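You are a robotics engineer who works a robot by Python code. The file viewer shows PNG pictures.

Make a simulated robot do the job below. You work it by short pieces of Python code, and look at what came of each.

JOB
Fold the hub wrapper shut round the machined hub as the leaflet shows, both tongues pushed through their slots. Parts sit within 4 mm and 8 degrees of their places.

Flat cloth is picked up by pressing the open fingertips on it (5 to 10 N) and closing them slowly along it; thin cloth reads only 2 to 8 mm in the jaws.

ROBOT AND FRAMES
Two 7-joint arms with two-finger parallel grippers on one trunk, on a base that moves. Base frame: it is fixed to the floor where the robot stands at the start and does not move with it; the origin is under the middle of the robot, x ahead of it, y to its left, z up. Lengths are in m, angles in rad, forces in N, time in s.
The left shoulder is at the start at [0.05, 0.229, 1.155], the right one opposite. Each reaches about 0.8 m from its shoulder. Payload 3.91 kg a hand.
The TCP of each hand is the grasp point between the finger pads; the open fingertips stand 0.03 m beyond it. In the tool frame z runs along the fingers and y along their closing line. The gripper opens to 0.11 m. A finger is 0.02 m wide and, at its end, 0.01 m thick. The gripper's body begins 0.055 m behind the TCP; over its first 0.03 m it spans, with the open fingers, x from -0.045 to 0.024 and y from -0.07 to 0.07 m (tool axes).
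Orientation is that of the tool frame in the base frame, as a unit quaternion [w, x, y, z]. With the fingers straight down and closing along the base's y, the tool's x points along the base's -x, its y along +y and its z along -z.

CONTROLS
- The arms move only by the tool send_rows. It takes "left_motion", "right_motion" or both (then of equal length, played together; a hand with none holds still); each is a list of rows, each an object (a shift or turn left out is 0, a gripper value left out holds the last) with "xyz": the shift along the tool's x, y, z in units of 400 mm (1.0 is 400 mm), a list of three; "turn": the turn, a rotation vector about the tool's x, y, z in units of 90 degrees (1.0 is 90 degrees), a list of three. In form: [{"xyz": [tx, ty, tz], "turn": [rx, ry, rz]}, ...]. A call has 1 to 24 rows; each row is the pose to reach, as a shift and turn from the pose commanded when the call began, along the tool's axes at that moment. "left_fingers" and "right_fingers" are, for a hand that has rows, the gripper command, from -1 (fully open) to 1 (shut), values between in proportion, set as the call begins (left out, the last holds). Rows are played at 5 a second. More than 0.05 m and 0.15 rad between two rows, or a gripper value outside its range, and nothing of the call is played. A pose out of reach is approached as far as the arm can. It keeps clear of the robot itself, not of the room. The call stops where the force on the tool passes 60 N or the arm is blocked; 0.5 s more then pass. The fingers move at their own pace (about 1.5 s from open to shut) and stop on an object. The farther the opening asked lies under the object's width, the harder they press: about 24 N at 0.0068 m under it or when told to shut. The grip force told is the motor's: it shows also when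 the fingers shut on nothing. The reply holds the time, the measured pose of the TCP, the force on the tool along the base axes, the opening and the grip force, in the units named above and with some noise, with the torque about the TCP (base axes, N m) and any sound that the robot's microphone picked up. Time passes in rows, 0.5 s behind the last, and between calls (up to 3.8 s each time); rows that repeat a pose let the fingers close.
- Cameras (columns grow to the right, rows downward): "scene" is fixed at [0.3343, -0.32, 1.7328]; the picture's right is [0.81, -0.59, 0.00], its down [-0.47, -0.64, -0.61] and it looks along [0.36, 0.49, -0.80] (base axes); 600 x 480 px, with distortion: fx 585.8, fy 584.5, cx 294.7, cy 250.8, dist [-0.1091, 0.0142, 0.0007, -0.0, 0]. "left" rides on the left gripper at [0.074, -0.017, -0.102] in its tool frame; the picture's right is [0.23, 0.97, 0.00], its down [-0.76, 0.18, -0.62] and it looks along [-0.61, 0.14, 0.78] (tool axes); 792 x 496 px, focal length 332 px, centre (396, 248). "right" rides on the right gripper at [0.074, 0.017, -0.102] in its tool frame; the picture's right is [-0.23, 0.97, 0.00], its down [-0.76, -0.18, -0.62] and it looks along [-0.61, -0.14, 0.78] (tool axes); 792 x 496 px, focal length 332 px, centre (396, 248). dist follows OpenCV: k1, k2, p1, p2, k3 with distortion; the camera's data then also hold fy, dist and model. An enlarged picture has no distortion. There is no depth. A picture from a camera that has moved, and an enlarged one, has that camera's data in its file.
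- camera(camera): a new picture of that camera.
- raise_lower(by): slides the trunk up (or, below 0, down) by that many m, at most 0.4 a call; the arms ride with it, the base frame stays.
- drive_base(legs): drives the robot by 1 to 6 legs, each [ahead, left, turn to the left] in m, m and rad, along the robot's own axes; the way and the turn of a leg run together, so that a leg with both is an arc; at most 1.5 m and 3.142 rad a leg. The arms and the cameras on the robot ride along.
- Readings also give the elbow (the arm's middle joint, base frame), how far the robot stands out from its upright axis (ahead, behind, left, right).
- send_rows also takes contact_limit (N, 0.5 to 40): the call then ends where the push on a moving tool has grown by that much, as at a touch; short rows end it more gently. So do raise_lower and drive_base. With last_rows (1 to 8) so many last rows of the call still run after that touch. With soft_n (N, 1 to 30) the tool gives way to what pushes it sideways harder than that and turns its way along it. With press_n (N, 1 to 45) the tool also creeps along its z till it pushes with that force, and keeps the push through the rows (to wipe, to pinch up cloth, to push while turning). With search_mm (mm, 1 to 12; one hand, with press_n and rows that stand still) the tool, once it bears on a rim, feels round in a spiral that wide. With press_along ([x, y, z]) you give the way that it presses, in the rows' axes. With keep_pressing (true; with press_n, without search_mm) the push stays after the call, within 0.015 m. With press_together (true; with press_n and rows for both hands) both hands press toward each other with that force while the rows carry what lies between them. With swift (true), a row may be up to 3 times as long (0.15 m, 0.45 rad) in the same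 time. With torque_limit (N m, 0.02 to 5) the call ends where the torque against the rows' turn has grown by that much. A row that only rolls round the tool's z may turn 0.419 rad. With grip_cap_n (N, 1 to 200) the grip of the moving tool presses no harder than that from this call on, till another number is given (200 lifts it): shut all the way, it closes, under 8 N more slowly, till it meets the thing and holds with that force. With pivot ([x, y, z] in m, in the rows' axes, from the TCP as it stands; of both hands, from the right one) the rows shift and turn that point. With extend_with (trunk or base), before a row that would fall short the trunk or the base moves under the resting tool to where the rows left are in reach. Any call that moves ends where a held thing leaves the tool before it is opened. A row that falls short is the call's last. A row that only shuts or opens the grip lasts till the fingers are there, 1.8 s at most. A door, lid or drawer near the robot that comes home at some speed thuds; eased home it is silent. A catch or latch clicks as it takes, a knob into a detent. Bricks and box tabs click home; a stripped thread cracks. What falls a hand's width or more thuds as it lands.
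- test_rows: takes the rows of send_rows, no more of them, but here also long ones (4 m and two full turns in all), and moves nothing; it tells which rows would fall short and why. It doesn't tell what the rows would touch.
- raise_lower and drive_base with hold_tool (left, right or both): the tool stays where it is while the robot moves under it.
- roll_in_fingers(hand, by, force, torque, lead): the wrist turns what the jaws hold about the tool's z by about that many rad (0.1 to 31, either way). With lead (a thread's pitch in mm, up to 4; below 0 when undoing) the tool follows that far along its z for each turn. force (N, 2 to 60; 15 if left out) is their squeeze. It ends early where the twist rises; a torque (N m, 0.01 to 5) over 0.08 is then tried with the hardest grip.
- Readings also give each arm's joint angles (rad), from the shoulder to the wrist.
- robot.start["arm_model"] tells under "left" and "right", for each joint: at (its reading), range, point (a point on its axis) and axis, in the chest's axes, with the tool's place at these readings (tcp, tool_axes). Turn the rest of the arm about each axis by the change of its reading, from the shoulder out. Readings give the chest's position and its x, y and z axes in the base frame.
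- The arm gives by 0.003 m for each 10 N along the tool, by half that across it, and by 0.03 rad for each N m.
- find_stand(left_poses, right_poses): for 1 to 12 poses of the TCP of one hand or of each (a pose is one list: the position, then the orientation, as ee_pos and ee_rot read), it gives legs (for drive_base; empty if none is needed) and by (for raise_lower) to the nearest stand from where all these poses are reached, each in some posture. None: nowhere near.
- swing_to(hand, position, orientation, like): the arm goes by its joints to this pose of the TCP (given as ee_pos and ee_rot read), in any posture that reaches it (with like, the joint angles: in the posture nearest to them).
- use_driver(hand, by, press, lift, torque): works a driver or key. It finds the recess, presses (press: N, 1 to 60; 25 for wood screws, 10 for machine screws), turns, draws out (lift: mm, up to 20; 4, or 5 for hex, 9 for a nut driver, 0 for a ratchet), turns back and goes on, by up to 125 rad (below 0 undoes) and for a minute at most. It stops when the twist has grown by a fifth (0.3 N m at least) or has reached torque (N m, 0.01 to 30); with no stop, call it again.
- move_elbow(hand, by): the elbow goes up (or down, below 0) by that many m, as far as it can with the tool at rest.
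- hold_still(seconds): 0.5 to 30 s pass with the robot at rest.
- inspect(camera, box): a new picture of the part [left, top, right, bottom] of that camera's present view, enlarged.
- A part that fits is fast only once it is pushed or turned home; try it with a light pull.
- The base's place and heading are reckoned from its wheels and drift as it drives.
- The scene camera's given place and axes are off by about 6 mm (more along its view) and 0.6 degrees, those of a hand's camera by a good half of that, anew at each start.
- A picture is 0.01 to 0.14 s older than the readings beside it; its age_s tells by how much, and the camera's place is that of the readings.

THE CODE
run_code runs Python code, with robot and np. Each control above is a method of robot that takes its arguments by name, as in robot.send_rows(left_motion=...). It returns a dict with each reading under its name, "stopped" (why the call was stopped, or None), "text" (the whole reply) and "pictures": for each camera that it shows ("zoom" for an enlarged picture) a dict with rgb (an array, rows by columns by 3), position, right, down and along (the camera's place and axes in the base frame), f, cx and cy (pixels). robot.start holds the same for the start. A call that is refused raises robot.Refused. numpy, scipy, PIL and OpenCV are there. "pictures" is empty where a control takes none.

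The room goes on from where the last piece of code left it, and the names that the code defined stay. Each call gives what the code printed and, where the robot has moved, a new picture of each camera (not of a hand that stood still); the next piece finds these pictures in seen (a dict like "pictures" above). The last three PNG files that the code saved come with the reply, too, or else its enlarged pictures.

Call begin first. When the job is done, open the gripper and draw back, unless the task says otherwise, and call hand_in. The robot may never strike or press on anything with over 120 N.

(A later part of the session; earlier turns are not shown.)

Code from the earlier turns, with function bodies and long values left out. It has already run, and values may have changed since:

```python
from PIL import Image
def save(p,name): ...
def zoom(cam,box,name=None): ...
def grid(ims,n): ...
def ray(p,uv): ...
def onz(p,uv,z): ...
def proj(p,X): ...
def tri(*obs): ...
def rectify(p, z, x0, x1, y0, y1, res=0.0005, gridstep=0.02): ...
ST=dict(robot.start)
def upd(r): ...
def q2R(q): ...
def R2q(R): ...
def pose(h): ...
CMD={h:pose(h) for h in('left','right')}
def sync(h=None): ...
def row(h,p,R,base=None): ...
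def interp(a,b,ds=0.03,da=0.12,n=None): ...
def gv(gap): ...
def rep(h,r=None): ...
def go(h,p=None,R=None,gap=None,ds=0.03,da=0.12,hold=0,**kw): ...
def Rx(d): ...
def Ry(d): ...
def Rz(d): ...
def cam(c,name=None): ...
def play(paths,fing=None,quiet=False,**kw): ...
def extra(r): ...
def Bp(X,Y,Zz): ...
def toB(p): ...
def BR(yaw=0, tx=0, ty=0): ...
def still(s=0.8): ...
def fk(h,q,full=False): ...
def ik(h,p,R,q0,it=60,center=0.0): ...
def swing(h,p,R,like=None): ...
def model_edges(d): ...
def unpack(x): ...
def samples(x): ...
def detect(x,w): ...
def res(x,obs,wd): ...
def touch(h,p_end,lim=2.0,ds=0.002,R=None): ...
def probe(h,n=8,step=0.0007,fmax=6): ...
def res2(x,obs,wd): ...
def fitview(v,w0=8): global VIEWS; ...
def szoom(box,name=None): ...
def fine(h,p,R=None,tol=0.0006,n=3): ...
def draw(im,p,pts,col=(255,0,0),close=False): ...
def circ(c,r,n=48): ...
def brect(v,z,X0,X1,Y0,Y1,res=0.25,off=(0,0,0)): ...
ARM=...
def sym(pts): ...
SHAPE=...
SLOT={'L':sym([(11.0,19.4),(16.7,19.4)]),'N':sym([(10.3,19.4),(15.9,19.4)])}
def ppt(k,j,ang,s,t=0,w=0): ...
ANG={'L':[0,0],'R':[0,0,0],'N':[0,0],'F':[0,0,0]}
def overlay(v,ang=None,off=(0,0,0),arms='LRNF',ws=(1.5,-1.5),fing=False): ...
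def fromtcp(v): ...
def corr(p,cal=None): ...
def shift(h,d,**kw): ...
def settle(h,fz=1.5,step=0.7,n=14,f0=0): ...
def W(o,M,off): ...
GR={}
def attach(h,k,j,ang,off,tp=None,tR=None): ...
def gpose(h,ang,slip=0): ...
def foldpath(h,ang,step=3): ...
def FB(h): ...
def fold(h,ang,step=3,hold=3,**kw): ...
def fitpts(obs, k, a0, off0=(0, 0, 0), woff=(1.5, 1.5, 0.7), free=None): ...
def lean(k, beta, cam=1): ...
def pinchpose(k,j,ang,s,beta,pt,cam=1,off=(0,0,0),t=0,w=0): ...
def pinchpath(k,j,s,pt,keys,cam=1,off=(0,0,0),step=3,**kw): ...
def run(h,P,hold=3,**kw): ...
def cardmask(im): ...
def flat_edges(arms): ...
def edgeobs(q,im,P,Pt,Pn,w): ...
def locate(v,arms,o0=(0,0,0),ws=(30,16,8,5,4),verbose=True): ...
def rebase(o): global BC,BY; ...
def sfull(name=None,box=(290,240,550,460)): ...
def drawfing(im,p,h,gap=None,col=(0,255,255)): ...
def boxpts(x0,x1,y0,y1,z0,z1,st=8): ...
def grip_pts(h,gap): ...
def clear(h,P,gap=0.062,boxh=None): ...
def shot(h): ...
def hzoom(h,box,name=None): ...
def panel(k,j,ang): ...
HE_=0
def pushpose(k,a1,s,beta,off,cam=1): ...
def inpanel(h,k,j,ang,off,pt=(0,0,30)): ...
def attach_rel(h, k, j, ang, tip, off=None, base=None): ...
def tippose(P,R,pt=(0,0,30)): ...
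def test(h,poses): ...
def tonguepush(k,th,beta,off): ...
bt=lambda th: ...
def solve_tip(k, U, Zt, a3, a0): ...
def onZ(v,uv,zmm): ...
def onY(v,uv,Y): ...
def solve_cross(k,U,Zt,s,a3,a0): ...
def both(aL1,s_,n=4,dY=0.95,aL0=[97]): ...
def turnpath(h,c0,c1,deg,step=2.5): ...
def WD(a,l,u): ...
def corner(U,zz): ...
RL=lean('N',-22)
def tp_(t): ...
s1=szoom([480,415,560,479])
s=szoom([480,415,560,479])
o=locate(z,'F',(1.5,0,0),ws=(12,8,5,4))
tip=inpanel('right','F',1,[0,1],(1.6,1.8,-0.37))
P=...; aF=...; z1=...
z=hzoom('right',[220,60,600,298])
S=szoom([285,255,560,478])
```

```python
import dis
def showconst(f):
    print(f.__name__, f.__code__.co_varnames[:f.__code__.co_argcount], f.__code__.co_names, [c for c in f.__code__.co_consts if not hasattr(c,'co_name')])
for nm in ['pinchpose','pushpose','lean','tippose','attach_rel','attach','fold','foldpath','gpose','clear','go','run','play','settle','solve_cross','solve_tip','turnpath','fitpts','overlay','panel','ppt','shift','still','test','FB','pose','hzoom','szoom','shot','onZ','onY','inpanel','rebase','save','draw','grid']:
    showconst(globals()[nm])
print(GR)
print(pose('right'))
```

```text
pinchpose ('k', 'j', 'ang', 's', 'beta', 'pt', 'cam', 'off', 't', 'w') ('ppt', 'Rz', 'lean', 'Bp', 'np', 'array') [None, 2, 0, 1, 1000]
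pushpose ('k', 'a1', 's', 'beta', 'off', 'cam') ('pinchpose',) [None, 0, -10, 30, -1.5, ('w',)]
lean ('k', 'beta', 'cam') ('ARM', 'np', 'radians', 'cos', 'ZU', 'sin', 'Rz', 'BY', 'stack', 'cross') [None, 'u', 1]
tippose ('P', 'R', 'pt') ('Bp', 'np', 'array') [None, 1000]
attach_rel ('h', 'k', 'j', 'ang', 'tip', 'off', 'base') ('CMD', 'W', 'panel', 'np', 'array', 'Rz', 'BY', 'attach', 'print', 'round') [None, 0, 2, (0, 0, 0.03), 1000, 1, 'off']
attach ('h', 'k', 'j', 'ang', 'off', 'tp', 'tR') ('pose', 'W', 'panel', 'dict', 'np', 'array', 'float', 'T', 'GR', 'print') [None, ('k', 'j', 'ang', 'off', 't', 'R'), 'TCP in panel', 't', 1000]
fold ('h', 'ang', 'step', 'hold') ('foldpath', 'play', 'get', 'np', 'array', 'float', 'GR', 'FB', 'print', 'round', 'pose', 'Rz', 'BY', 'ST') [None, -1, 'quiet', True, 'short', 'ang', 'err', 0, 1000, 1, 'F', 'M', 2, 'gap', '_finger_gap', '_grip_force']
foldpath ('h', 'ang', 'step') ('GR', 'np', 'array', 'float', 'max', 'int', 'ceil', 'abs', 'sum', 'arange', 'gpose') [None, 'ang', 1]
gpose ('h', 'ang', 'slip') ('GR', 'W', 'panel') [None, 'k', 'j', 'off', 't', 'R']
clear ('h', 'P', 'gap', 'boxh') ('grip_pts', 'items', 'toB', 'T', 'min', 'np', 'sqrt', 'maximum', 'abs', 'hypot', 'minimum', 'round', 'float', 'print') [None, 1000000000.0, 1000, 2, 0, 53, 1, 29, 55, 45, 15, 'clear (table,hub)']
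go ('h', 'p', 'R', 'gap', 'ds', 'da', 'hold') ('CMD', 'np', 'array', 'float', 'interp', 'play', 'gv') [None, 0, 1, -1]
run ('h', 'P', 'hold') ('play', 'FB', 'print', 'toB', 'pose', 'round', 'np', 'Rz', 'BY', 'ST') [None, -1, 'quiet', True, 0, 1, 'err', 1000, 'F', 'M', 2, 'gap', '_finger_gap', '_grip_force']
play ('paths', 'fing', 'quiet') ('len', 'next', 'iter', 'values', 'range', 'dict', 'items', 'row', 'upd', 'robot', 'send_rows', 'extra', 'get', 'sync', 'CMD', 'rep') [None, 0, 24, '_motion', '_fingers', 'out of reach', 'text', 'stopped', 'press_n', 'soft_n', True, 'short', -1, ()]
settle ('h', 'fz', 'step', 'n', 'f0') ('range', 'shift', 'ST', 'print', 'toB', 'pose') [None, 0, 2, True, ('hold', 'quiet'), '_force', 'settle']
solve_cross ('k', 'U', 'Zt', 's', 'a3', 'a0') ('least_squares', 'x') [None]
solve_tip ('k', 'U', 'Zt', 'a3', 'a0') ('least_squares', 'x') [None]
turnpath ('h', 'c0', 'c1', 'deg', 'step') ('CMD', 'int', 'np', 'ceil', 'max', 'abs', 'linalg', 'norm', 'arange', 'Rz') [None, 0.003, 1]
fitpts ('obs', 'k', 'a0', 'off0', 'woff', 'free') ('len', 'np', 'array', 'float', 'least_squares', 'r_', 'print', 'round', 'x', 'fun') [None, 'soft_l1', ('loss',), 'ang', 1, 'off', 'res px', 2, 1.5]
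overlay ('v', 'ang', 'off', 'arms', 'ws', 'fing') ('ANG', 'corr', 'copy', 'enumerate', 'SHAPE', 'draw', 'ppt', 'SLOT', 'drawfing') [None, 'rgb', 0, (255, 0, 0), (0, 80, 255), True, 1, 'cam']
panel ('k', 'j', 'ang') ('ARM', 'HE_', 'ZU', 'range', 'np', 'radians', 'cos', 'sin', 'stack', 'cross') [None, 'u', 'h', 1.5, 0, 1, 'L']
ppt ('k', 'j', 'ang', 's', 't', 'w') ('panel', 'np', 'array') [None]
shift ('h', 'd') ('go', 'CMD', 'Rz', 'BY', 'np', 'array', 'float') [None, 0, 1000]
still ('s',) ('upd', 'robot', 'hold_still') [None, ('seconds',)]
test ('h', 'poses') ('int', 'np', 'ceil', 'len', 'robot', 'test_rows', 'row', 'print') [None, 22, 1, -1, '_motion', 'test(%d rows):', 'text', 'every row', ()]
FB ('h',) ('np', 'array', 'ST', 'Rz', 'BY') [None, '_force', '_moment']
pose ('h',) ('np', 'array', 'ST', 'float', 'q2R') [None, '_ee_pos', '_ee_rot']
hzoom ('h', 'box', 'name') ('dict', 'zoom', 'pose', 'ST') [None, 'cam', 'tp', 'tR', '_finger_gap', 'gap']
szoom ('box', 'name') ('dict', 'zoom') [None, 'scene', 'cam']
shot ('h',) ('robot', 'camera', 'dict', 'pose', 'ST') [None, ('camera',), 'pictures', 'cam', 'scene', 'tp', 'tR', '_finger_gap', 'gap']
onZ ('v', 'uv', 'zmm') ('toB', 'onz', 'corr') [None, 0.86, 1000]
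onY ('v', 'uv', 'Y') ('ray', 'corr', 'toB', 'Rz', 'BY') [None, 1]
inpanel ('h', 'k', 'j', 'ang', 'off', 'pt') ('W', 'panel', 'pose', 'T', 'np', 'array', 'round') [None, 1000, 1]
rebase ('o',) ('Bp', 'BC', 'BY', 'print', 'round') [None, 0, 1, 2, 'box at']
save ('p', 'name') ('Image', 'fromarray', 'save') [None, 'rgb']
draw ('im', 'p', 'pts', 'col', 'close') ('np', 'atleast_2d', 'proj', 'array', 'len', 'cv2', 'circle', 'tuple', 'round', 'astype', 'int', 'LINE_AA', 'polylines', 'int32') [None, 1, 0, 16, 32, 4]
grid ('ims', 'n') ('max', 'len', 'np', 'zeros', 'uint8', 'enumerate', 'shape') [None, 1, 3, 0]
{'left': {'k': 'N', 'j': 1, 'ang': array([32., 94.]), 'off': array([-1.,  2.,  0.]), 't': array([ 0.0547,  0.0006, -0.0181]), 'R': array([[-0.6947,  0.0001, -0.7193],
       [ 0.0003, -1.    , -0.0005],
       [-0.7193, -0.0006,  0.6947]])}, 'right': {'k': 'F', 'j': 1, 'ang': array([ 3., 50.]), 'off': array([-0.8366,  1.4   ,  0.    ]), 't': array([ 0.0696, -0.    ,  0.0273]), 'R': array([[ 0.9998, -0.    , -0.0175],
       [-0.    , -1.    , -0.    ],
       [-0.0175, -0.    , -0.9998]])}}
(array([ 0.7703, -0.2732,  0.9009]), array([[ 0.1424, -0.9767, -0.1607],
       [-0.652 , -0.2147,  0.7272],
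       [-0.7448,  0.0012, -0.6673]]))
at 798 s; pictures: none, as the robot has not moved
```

```python
v=shot('right')
im=overlay(v,{'F':[1.2,19,94]},arms='F',fing=True)
print(type(im))
save({'rgb':im} if isinstance(im,np.ndarray) else im,'a.png')
z=szoom([285,255,560,478])
im2=overlay(z,{'F':[1.2,19,94]},arms='F')
save({'rgb':im2} if isinstance(im2,np.ndarray) else im2,'b.png')
```

```text
<class 'numpy.ndarray'>
at 798 s; pictures: a.png, b.png
```

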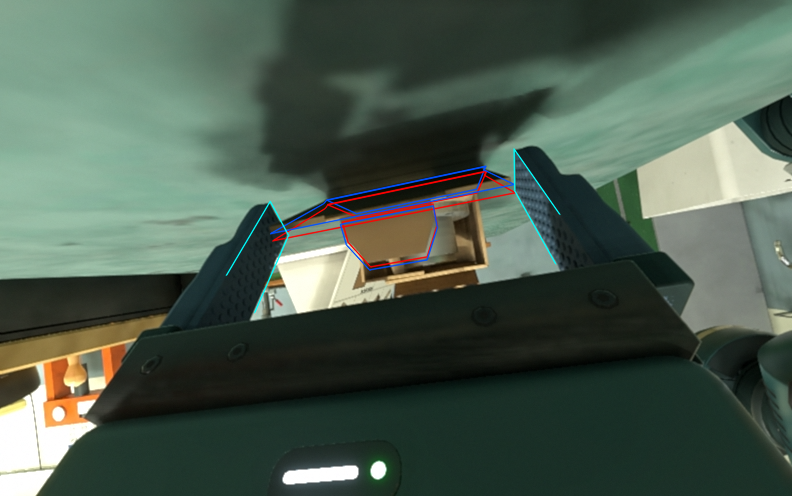

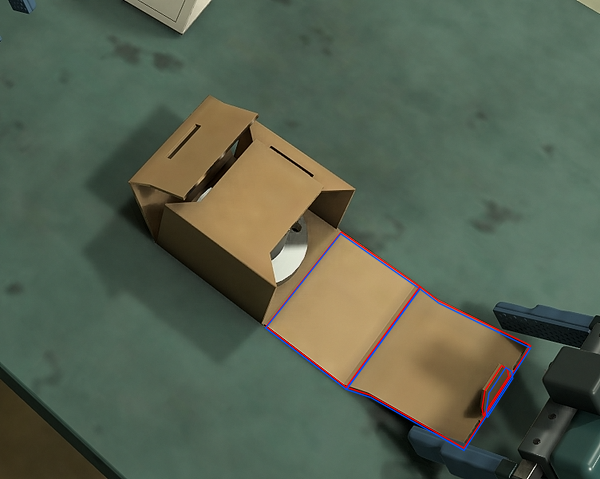

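```python
print(ARM); print(SHAPE); print(SLOT); print(HE_)
print(inpanel('right','F',1,[1.2,19,94],(-1.2,1,0)))
print(inpanel('right','F',1,[1.2,19,94],(-1.2,1,0),pt=(0,0,21)))
print(inpanel('right','F',1,[1.2,19,94],(-1.2,1,0),pt=(10,0,30)),inpanel('right','F',1,[1.2,19,94],(-1.2,1,0),pt=(-10,0,30)))
print(ppt('F',1,[1.2,19,94],0),ppt('F',1,[1.2,19,94],66))
print(toB(CMD['right'][0]), toB(pose('right')[0]))
```

```text
{'L': {'u': array([0., 1., 0.]), 'h': 51.0, 'L': [58.3, 51.6]}, 'R': {'u': array([ 0., -1.,  0.]), 'h': 51.3, 'L': [62.0, 89.0, 20.5]}, 'N': {'u': array([-1.,  0.,  0.]), 'h': 50.7, 'L': [65.9, 50.8]}, 'F': {'u': array([1., 0., 0.]), 'h': 50.9, 'L': [69.8, 88.1, 20.8]}}
{'L': [[(0, 49.2), (58.3, 49.2), (58.3, -49.2), (0, -49.2)], [(0, 49.2), (18.4, 30.9), (51.6, 30.9), (51.6, -30.9), (18.4, -30.9), (0, -49.2)]], 'R': [[(0, 49.2), (62, 49.2), (62, -49.2), (0, -49.2)], [(0, 49.2), (17.7, 30.9), (89, 30.9), (89, -30.9), (17.7, -30.9), (0, -49.2)], [(0, 17.9), (8.5, 17.9), (20.6, 11.7), (20.6, -11.7), (8.5, -17.9), (0, -17.9)]], 'N': [[(0, 51.2), (65.9, 51.2), (65.9, -51.2), (0, -51.2)], [(0, 51.2), (17.6, 47.3), (50.8, 47.3), (50.8, -47.3), (17.6, -47.3), (0, -51.2)]], 'F': [[(0, 51.2), (69.8, 51.2), (69.8, -51.2), (0, -51.2)], [(0, 51.2), (17.4, 47.3), (88.1, 47.3), (88.1, -47.3), (17.4, -47.3), (0, -51.2)], [(0, 17.9), (8.5, 17.9), (20.6, 11.7), (20.6, -11.7), (8.5, -17.9), (0, -17.9)]]}
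{'L': [(11.0, 19.4), (16.7, 19.4), (16.7, -19.4), (11.0, -19.4)], 'N': [(10.3, 19.4), (15.9, 19.4), (15.9, -19.4), (10.3, -19.4)]}
0
[60.7 -0.2 -3.3]
[69.1 -0.2  0.1]
[ 64.4  -0.2 -12.5] [57.  -0.1  6. ]
[120.6847   0.       2.9618] [182.6252   0.      25.7515]
[196.1982   1.      41.951 ] [199.9428   0.7105  40.9   ]
at 798 s; pictures: none, as the robot has not moved
```

```python
go('right',gap=0.085,hold=8,grip_cap_n=18)
print(ST['right_finger_gap'],ST['right_grip_force'],FB('right'))
attach_rel('right','F',1,[1.2,19,94][:2],None) if False else None
import dis
dis.dis(attach_rel)
```

```text
right t 800.2 p [ 0.7701 -0.2731  0.9008] err mm [ 0.3 -3.6 -1.2] deg [ 0.1  0.1 -0.3] F [0.1, 0.1, -1.0] M [0.03, 0.04, 0.02] gap 0.0943 grip 16.3 stop None
0.0943 16.3 (array([-0.0754,  0.1196, -1.    ]), array([-0.0324,  0.0381,  0.02  ]))
  2           RESUME                   0

  4           LOAD_FAST                6 (base)
              COPY                     1
              TO_BOOL
              POP_JUMP_IF_TRUE         9 (to L1)
              POP_TOP
              LOAD_GLOBAL              0 (CMD)
              LOAD_FAST                0 (h)
              BINARY_SUBSCR
      L1:     UNPACK_SEQUENCE          2
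              STORE_FAST_STORE_FAST  120 (p, R)
              LOAD_FAST                5 (off)
              POP_JUMP_IF_NOT_NONE     2 (to L2)
              LOAD_CONST               1 (0)
              JUMP_FORWARD             4 (to L3)
      L2:     LOAD_FAST                5 (off)
              LOAD_CONST               2 (2)
              BINARY_SUBSCR
      L3:     STORE_FAST               9 (yaw)

  5           LOAD_GLOBAL              3 (W + NULL)
              BUILD_LIST               0
              LOAD_GLOBAL              5 (panel + NULL)
              LOAD_FAST_LOAD_FAST     18 (k, j)
              LOAD_FAST                3 (ang)
              CALL                     3
              LIST_EXTEND              1
              LOAD_CONST               1 (0)
              LOAD_CONST               1 (0)
              LOAD_FAST                9 (yaw)
              BUILD_TUPLE              3
              LIST_APPEND              1
              CALL_INTRINSIC_1         6 (INTRINSIC_LIST_TO_TUPLE)
              CALL_FUNCTION_EX         0
              UNPACK_SEQUENCE          2
              STORE_FAST_STORE_FAST  171 (o, M)
              LOAD_FAST_LOAD_FAST    120 (p, R)
              LOAD_GLOBAL              6 (np)
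              LOAD_ATTR                9 (array + NULL|self)
              BUILD_LIST               0
              LOAD_CONST               3 ((0, 0, 0.03))
              LIST_EXTEND              1
              CALL                     1
              BINARY_OP                4 (@)
              BINARY_OP                0 (+)
              LOAD_FAST_LOAD_FAST    171 (o, M)
              LOAD_GLOBAL              6 (np)
              LOAD_ATTR                9 (array + NULL|self)
              LOAD_FAST                4 (tip)
              CALL                     1
              BINARY_OP                4 (@)
              LOAD_CONST               4 (1000)
              BINARY_OP               11 (/)
              BINARY_OP                0 (+)
              BINARY_OP               10 (-)
              STORE_FAST_LOAD_FAST   204 (d, d)
              LOAD_GLOBAL             11 (Rz + NULL)
              LOAD_GLOBAL             12 (BY)
              CALL                     1
              BINARY_OP                4 (@)
              LOAD_CONST               4 (1000)
              BINARY_OP                5 (*)
              STORE_FAST              12 (d)

  6           LOAD_FAST                7 (p)
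              LOAD_GLOBAL              6 (np)
              LOAD_ATTR                9 (array + NULL|self)
              LOAD_CONST               1 (0)
              LOAD_CONST               1 (0)
              LOAD_FAST               12 (d)
              LOAD_CONST               2 (2)
              BINARY_SUBSCR
              LOAD_CONST               4 (1000)
              BINARY_OP               11 (/)
              BUILD_LIST               3
              CALL                     1
              BINARY_OP               10 (-)
              STORE_FAST              13 (pp)
              LOAD_GLOBAL             15 (attach + NULL)
              LOAD_FAST_LOAD_FAST      1 (h, k)
              LOAD_FAST_LOAD_FAST     35 (j, ang)
              LOAD_FAST               12 (d)
              LOAD_CONST               1 (0)
              BINARY_SUBSCR
              LOAD_FAST               12 (d)
              LOAD_CONST               5 (1)
              BINARY_SUBSCR
              LOAD_FAST                9 (yaw)
              BUILD_TUPLE              3
              LOAD_FAST_LOAD_FAST    216 (pp, R)
              CALL                     7
              POP_TOP
              LOAD_GLOBAL             17 (print + NULL)
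              LOAD_CONST               6 ('off')
              LOAD_FAST               12 (d)
              LOAD_ATTR               19 (round + NULL|self)
              LOAD_CONST               5 (1)
              CALL                     1
              CALL                     2
              POP_TOP
              RETURN_CONST             0 (None)
at 800 s; pictures: scene, right
```

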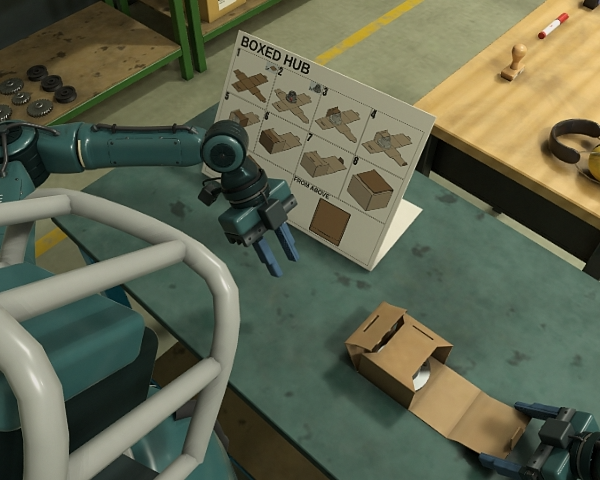

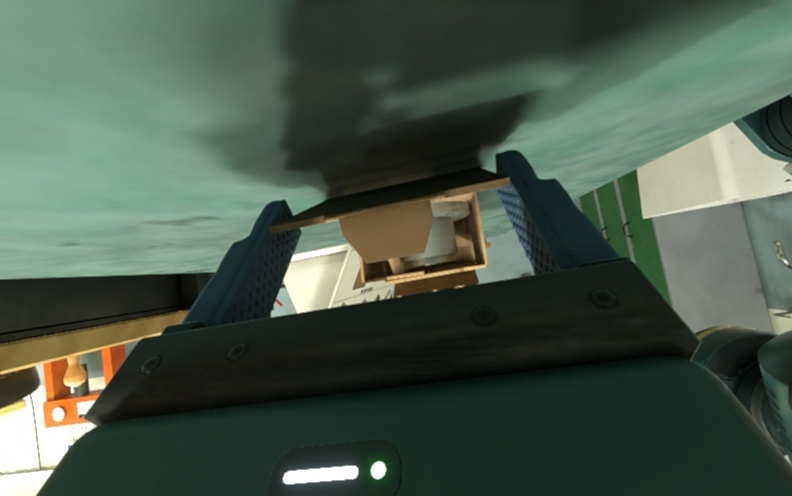

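```python
attach_rel('right','F',1,[1.2,19],(60.7,0,-3.3))
for tgt in ([3,60],[3,100],[3,110]):
    P=foldpath('right',tgt)
    print(tgt, toB(P[-1][0])); clear('right',P,0.094,66); test('right',P)
```

```text
TCP in panel [88.5546  0.      7.841 ]
off [-4.9  1.   1.1]
[3, 60] [148.934    1.      87.6155]
clear (table,hub) {'fing': (17, 83), 'body': (67, 98), 'cam': (36, 186), 'wrist': (104, 169)}
test(15 rows): every row is in reach
[3, 100] [88.157   1.     89.6741]
clear (table,hub) {'fing': (17, 32), 'body': (67, 43), 'cam': (36, 127), 'wrist': (104, 105)}
test(14 rows): every row is in reach
[3, 110] [73.8987  1.     83.6042]
clear (table,hub) {'fing': (17, 17), 'body': (67, 25), 'cam': (37, 115), 'wrist': (104, 78)}
test(16 rows): every row is in reach
at 800 s; pictures: scene
```

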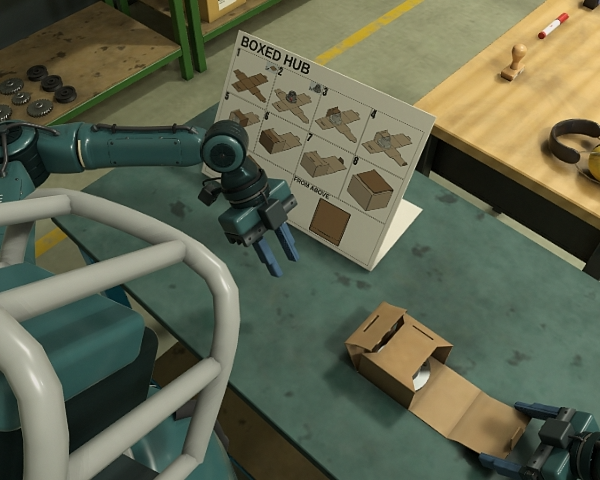

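```python
fold('right',[2.5,40])
fold('right',[3,60])
```

```text
right [2.5, 40] err [ 3.8 -1.  -0.8] F [ 1.   1.7 -0.3] M [ 0.03  0.   -0.21] gap 0.0943 15.8
right [3, 60] err [ 2.1 -0.4 -0.4] F [1.4 1.3 1.3] M [-0.01 -0.07 -0.21] gap 0.0943 16.2
at 805 s; pictures: scene, right
```

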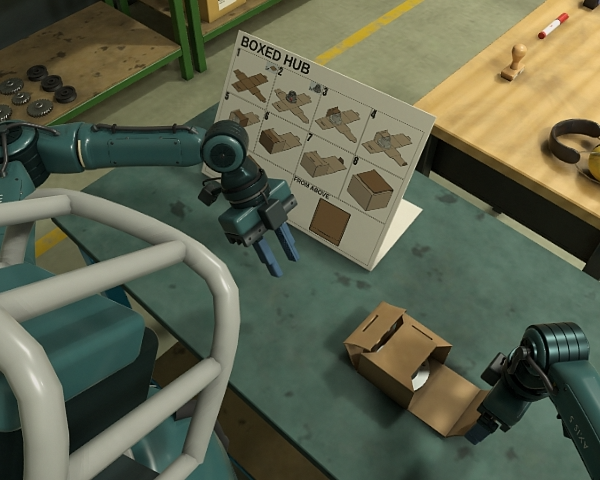

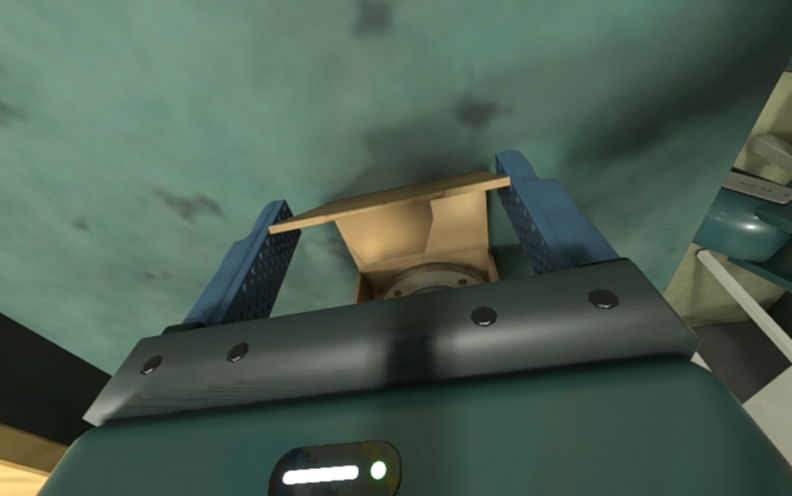

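```python
fold('right',[3,85])
fold('right',[3,110])
z=szoom([285,255,560,478])
save({'rgb':overlay(z,{'F':[3,110,94]},arms='FNR')},'b.png')
```

```text
right [3, 85] err [ 3.  -0.7  1.4] F [ 0.7 -0.9  0.9] M [ 0.31 -0.02 -0.25] gap 0.0943 16.5
right [3, 110] err [ 2.8 -1.5  0.1] F [0.1 1.7 0.3] M [ 0.28 -0.03  0.02] gap 0.0943 16.0
at 810 s; pictures: scene, right, b.png
```

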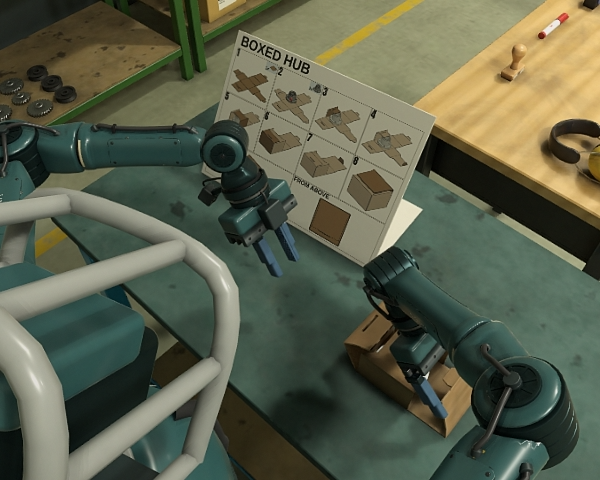

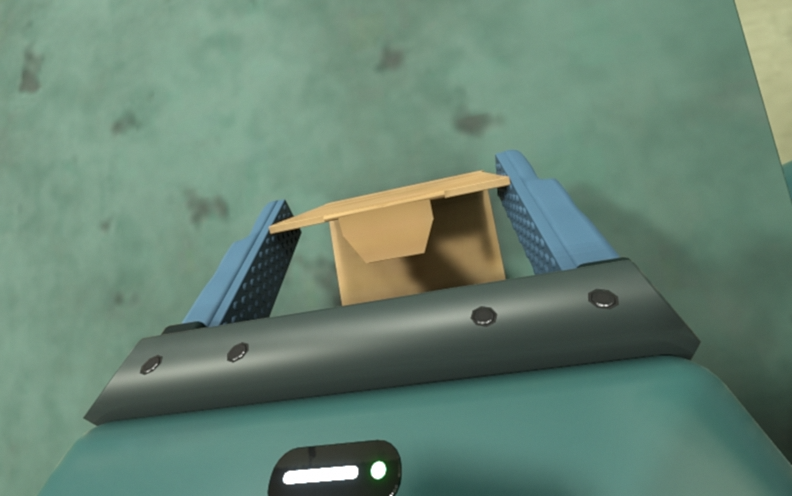

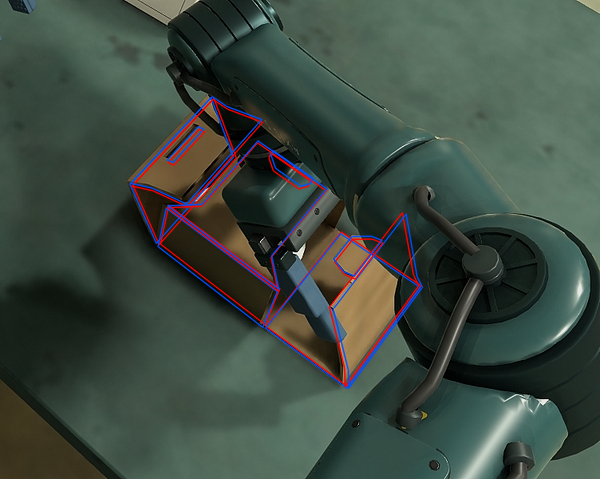

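```python
fold('right',[2,73])
go('right',gap=0.11,hold=6)
v=shot('right')
save({'rgb':overlay(v,{'F':[1.5,71,94]},arms='F',fing=True)},'a.png')
z=szoom([285,255,560,478])
save({'rgb':overlay(z,{'F':[1.5,71,94]},arms='F')},'b.png')
```

```text
right [2, 73] err [ 2.7 -0.3 -0.4] F [ 2.5 -1.9  0.1] M [ 0.2  -0.19  0.05] gap 0.0943 15.7
right t 815.3 p [ 0.7561 -0.2082  0.9512] err mm [ 0.7 -2.2 -0.3] deg [ 0.2  0.3 -0.3] F [0.4, 0.6, 0.4] M [0.01, -0.02, -0.03] gap 0.1102 grip 0.0 stop None
at 815 s; pictures: scene, right, a.png, b.png
```

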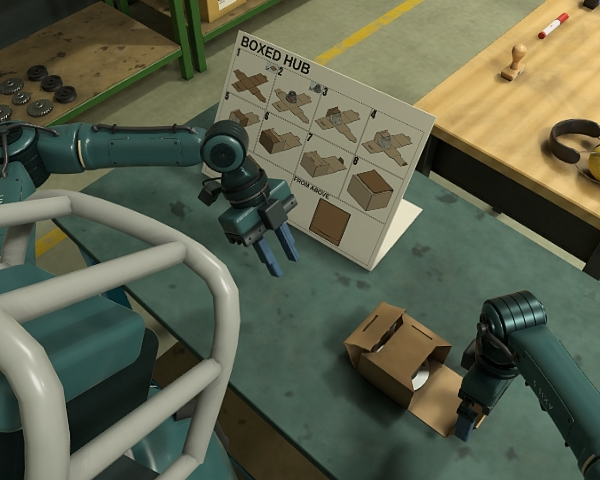

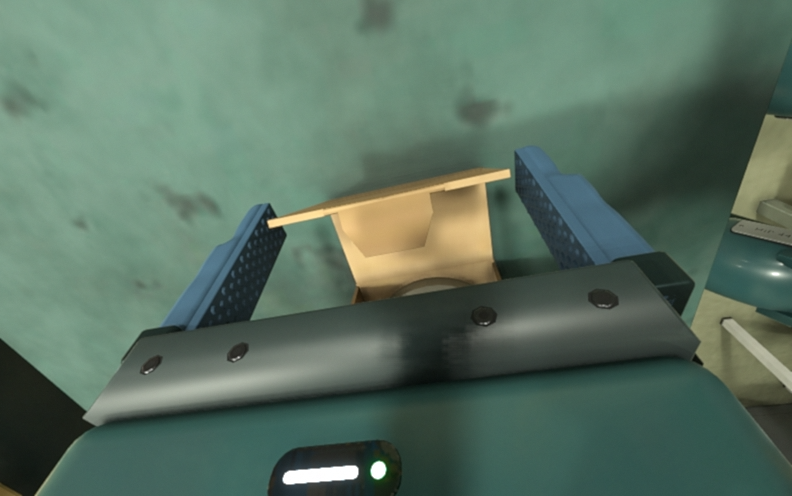

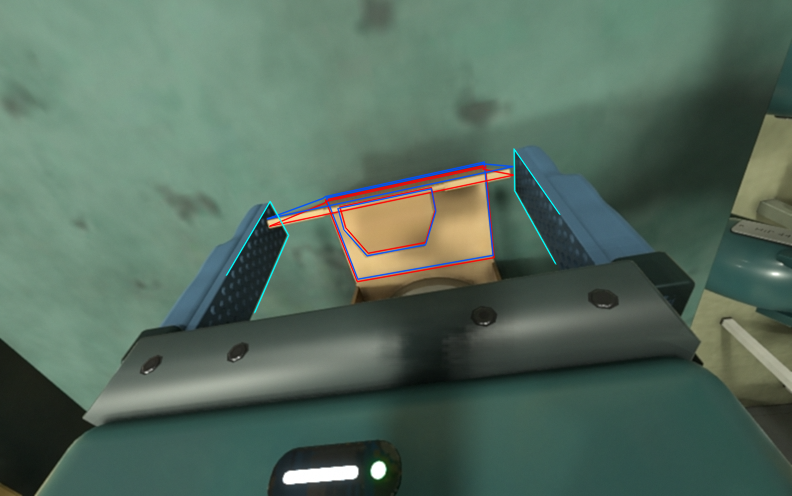

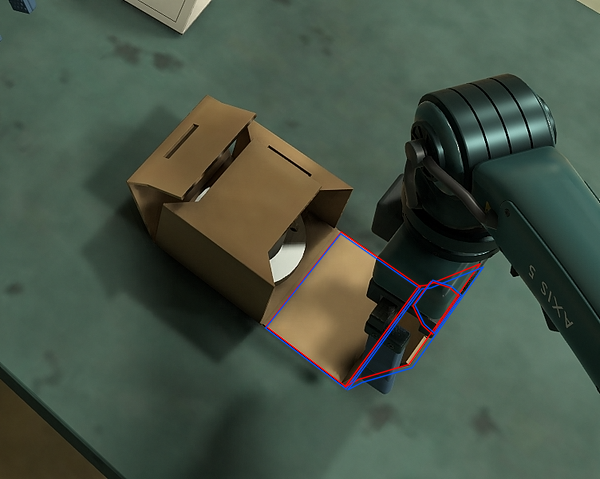

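```python
z=szoom([335,290,465,420])
save({'rgb':overlay(z,{'F':[1.5,71,94]},off=(-3,0,0),arms='FRN')},'b.png')
save(z,'c.png')
save({'rgb':overlay(v,{'F':[1.5,71,94]},off=(-3,0,0),arms='F',fing=True)},'a.png')
```

```text
at 815 s; pictures: b.png, c.png, a.png
```

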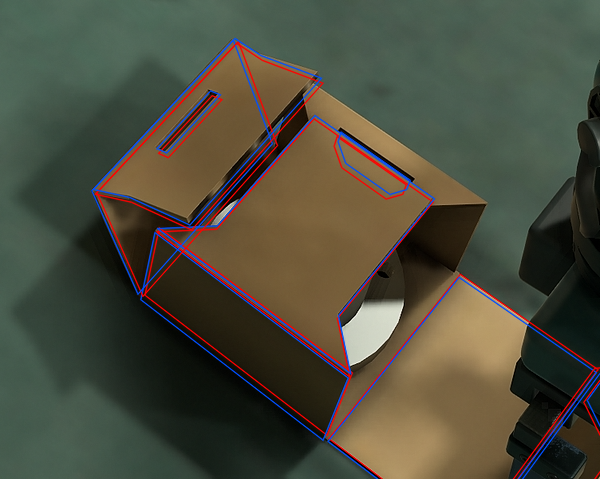

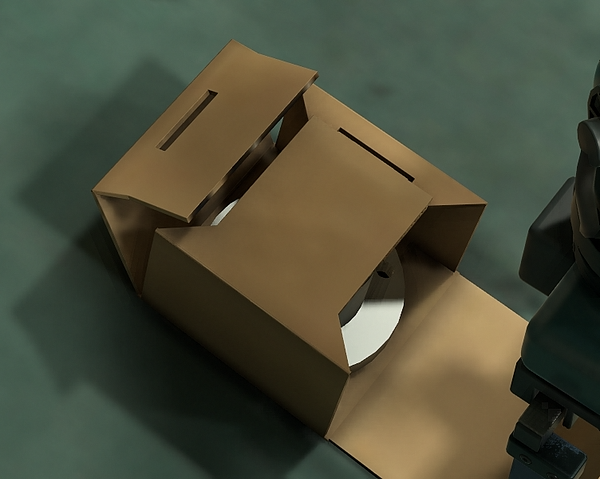

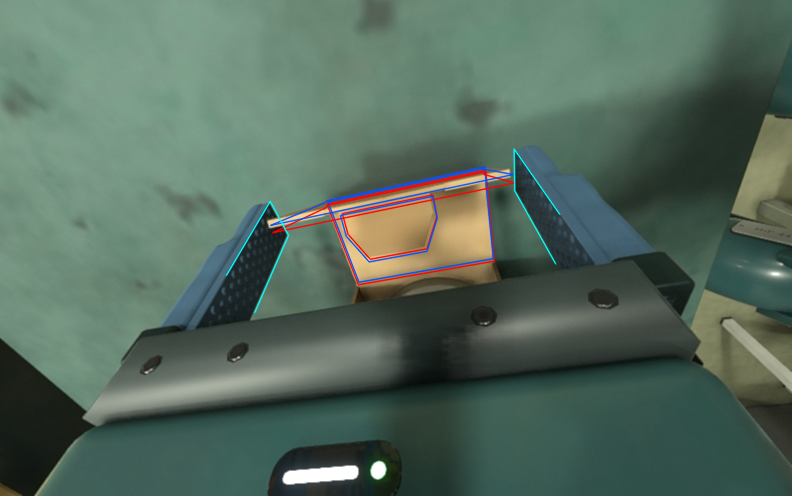

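```python
rebase((-3.2,0.3,0))
A=[1.5,69,94]
P=[pinchpose('F',1,A,s,b,(0,0,24),off=(-2.5,1,0)) for s,b in zip(np.linspace(63,58,13),np.linspace(2,-55,13))]
print(toB(CMD['right'][0]),toB(P[0][0]),toB(P[-1][0]))
clear('right',P,0.11,66); ok=test('right',P)
if ok:
    run('right',P)
    v=shot('right')
    save({'rgb':overlay(v,{'F':A},arms='F',fing=True)},'a.png')
    z=szoom([285,255,560,478])
    save({'rgb':overlay(z,{'F':A},arms='F')},'b.png')
    print(inpanel('right','F',1,A,(0,0,0)))
```

```text
box at [ 0.725  -0.0752  0.86  ] -77.22
[134.3164   0.7     91.5025] [138.3683   1.      86.6989] [157.1965   1.      71.7662]
clear (table,hub) {'fing': (46, 73), 'body': (84, 83), 'cam': (40, 172), 'wrist': (108, 155)}
test(13 rows): every row is in reach
right [158.6  -1.6  70. ] err [ 1.4 -2.6 -1.8] F [ 0.2 -0.2 -1.2] M [0.03 0.   0.01] gap 0.1102 0.1
[51.1 -1.5  3.9]
at 819 s; pictures: scene, right, a.png, b.png
```

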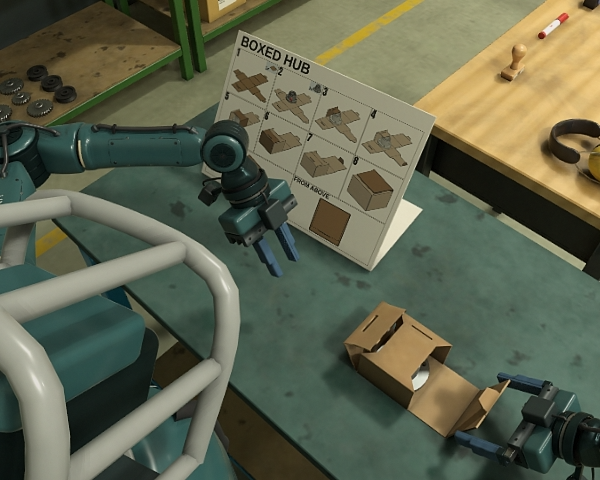

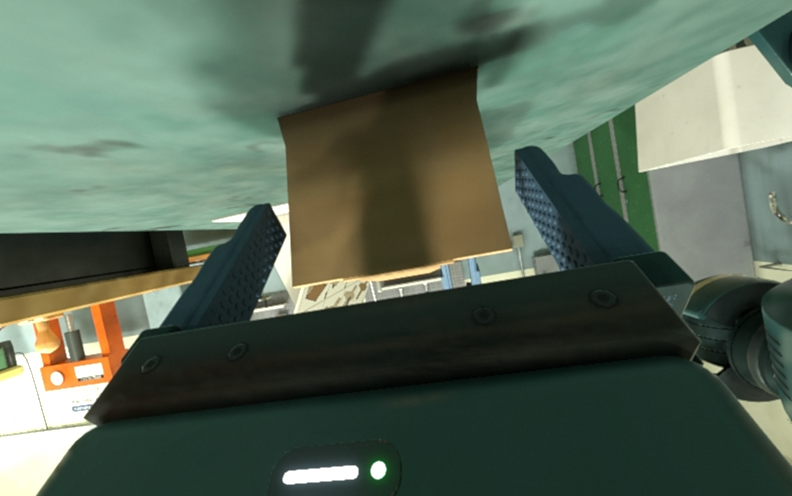

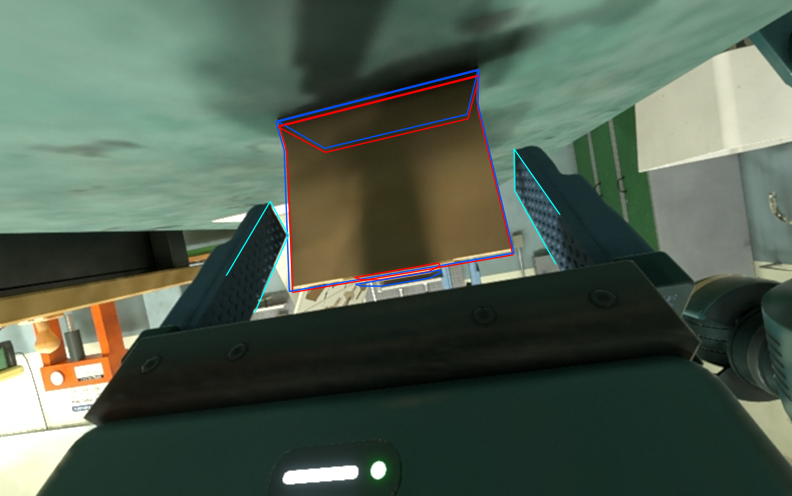

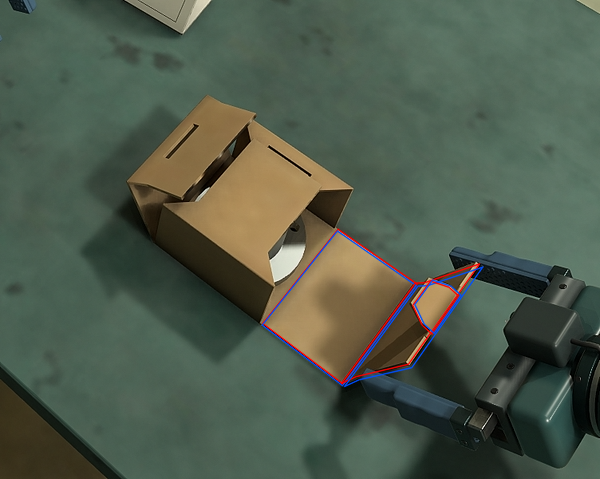

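```python
shift('right',[-2,1.8,0],hold=2,quiet=True)
go('right',gap=0.085,hold=8,grip_cap_n=18)
A=[1.5,70,94]
tip=inpanel('right','F',1,A,(0,0,0)); print(tip)
attach_rel('right','F',1,A[:2],(tip[0],0,tip[2]))
P=foldpath('right',[1.5,131]); clear('right',P,0.094,66); test('right',P)
```

```text
right t 821.9 p [ 0.761  -0.2278  0.9322] err mm [-1.  -1.9  0.4] deg [-0.1  0.1 -0.3] F [-0.1, -0.5, -0.1] M [0.02, 0.01, 0.0] gap 0.0939 grip 16.0 stop None
[52.6  1.5  5.4]
TCP in panel [ 76.7157  -0.     -12.4447]
off [-1.6  2.8 -0.4]
clear (table,hub) {'fing': (37, 14), 'body': (89, 52), 'cam': (49, 115), 'wrist': (117, 129)}
test(21 rows): every row is in reach
at 822 s; pictures: scene, right
```

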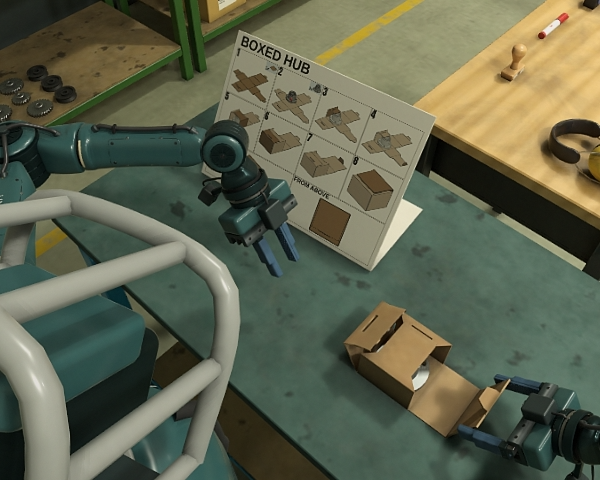

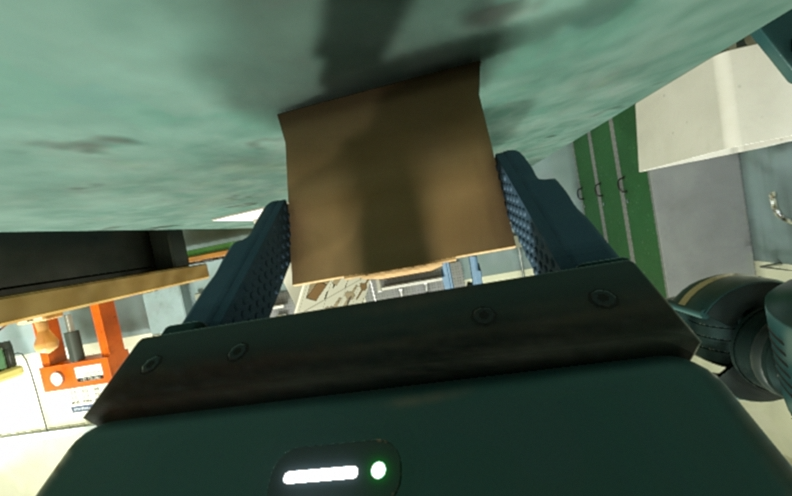

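```python
fold('right',[1.5,95])
fold('right',[1.5,115])
fold('right',[1.5,131])
v=shot('right')
save({'rgb':overlay(v,{'F':[1.5,131,94]},arms='F',fing=True)},'a.png')
z=szoom([285,255,560,478])
save({'rgb':overlay(z,{'F':[1.5,131,94]},arms='FR')},'b.png')
```

```text
right [1.5, 95] err [ 1.9 -0.3  0.5] F [ 2.  -0.2  2.1] M [ 0.04 -0.05  0.19] gap 0.0939 15.8
right [1.5, 115] err [ 1.3  0.7 -0.5] F [-0.4 -1.2  0.8] M [0.1  0.12 0.03] gap 0.0937 16.2
right [1.5, 131] err [ 1.8 -1.1  1.9] F [ 0.7 -2.2  2.6] M [0.37 0.03 0.02] gap 0.0937 16.4
at 828 s; pictures: scene, right, a.png, b.png
```

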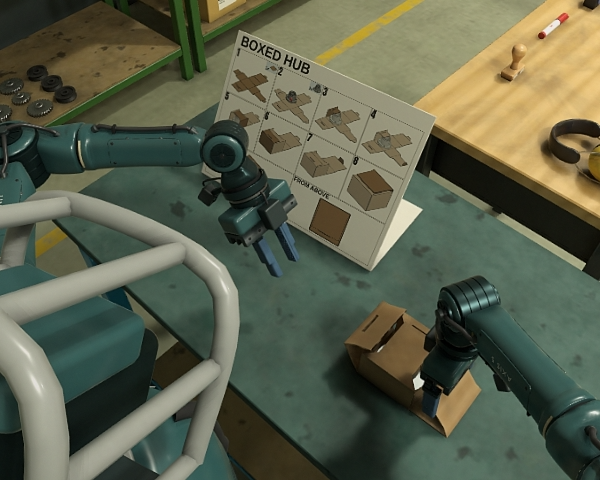

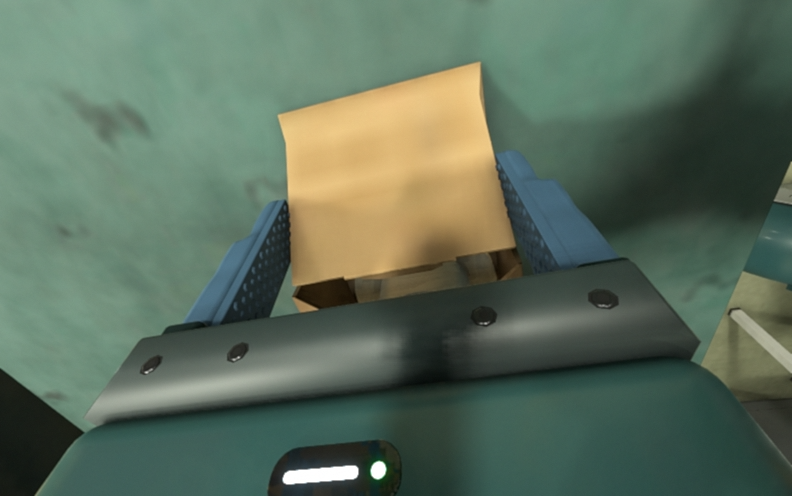

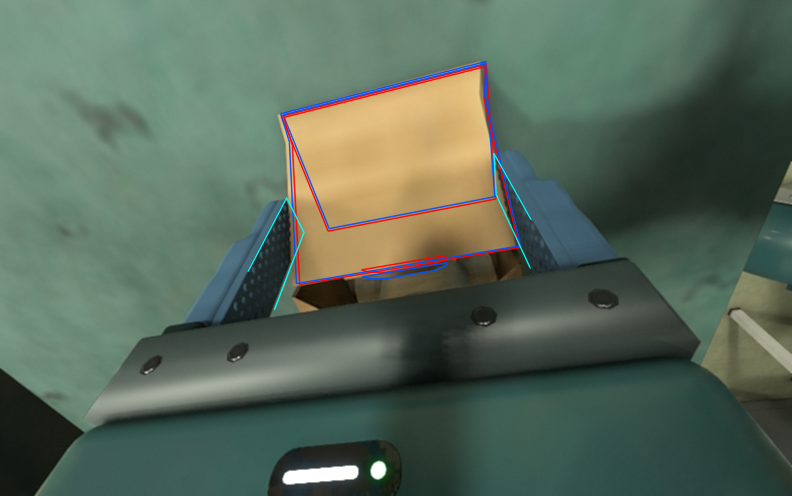

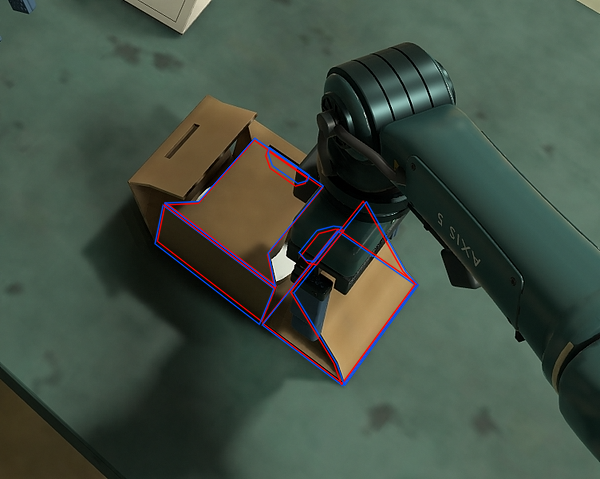

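```python
fold('right',[2,95])
for tgt in ([20,91],[40,90],[60,90]):
    P=foldpath('right',tgt); clear('right',P,0.094,66)
    if not test('right',P): break
    fold('right',tgt)
z=szoom([285,255,560,478])
save({'rgb':overlay(z,{'F':[60,90,94]},arms='FR')},'b.png')
```

```text
right [2, 95] err [ 2.3 -0.9  0.5] F [0.3 0.4 2.3] M [ 0.05 -0.    0.03] gap 0.0937 15.9
clear (table,hub) {'fing': (54, 30), 'body': (123, 101), 'cam': (118, 159), 'wrist': (181, 178)}
test(6 rows): every row is in reach
right [20, 91] err [ 1.7  0.2 -0.8] F [ 1.6 -2.2 -1.2] M [ 0.16 -0.06  0.03] gap 0.0937 16.1
clear (table,hub) {'fing': (72, 17), 'body': (152, 99), 'cam': (168, 148), 'wrist': (222, 176)}
test(7 rows): every row is in reach
right [40, 90] err [ 2.2 -0.5  0.2] F [ 0.6 -1.7 -1. ] M [ 0.27 -0.08  0.05] gap 0.0938 15.9
clear (table,hub) {'fing': (80, 14), 'body': (144, 78), 'cam': (207, 146), 'wrist': (213, 148)}
test(7 rows): every row is in reach
right [60, 90] err [ 1.7 -1.8 -0.6] F [2.1 0.8 0.4] M [ 0.29 -0.08  0.05] gap 0.0938 15.9
at 838 s; pictures: scene, right, b.png
```

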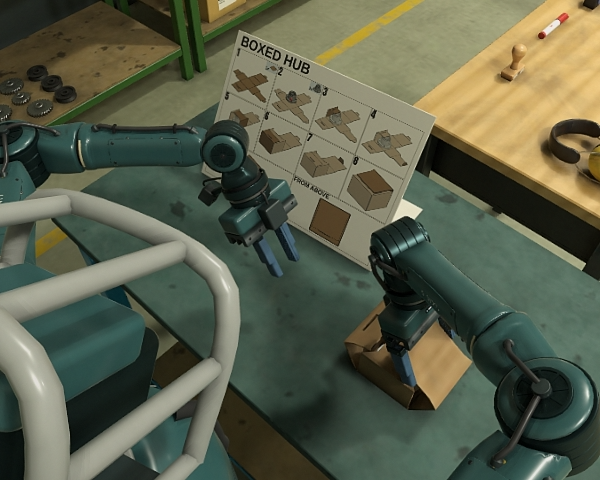

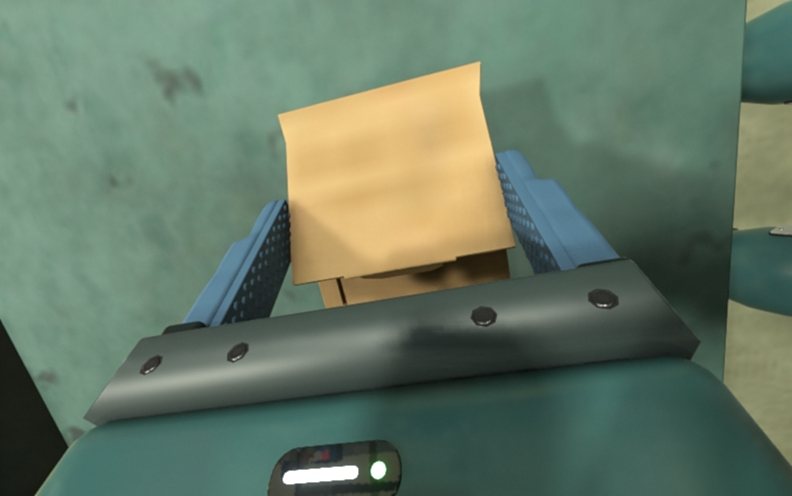

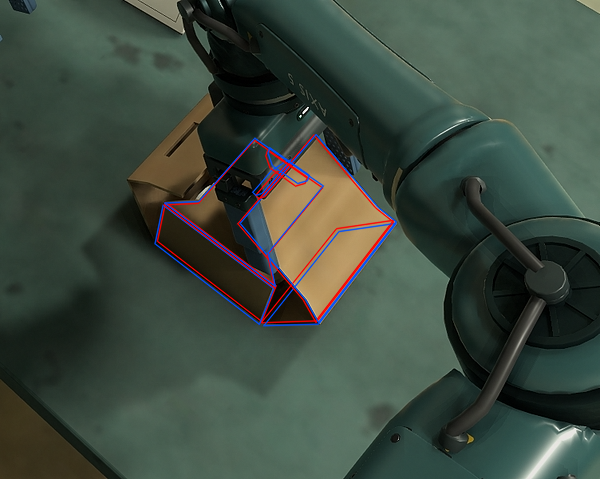

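```python
fold('right',[36,89])
go('right',gap=0.11,hold=6)
p,R=CMD['right']
go('right',p-R[:,2]*0.07,hold=2)
v=shot('right')
save({'rgb':overlay(v,{'F':[33,88,94]},arms='F',fing=False)},'a.png')
z=szoom([285,255,560,478])
save({'rgb':overlay(z,{'F':[33,88,94]},arms='FRN')},'b.png')
print(toB(pose('right')[0]))
```

```text
right [36, 89] err [ 1.  -0.6 -0.2] F [-0.3 -1.2 -0.9] M [ 0.19 -0.03  0.1 ] gap 0.0938 15.5
right t 842.1 p [ 0.7435 -0.1457  0.9723] err mm [-0.1 -1.  -0.2] deg [-0.1  0.3 -0. ] F [1.1, -0.3, -0.2] M [0.0, 0.03, 0.03] gap 0.1099 grip 0.0 stop None
right t 843.5 p [ 0.7448 -0.1491  1.0414] err mm [ 0.8 -2.6 -1.1] deg [-0.1  0.3 -0. ] F [-0.4, 0.6, 1.3] M [-0.01, -0.01, 0.0] gap 0.1099 grip 0.1 stop None
[ 76.4763   2.9869 181.4   ]
at 843 s; pictures: scene, right, a.png, b.png
```

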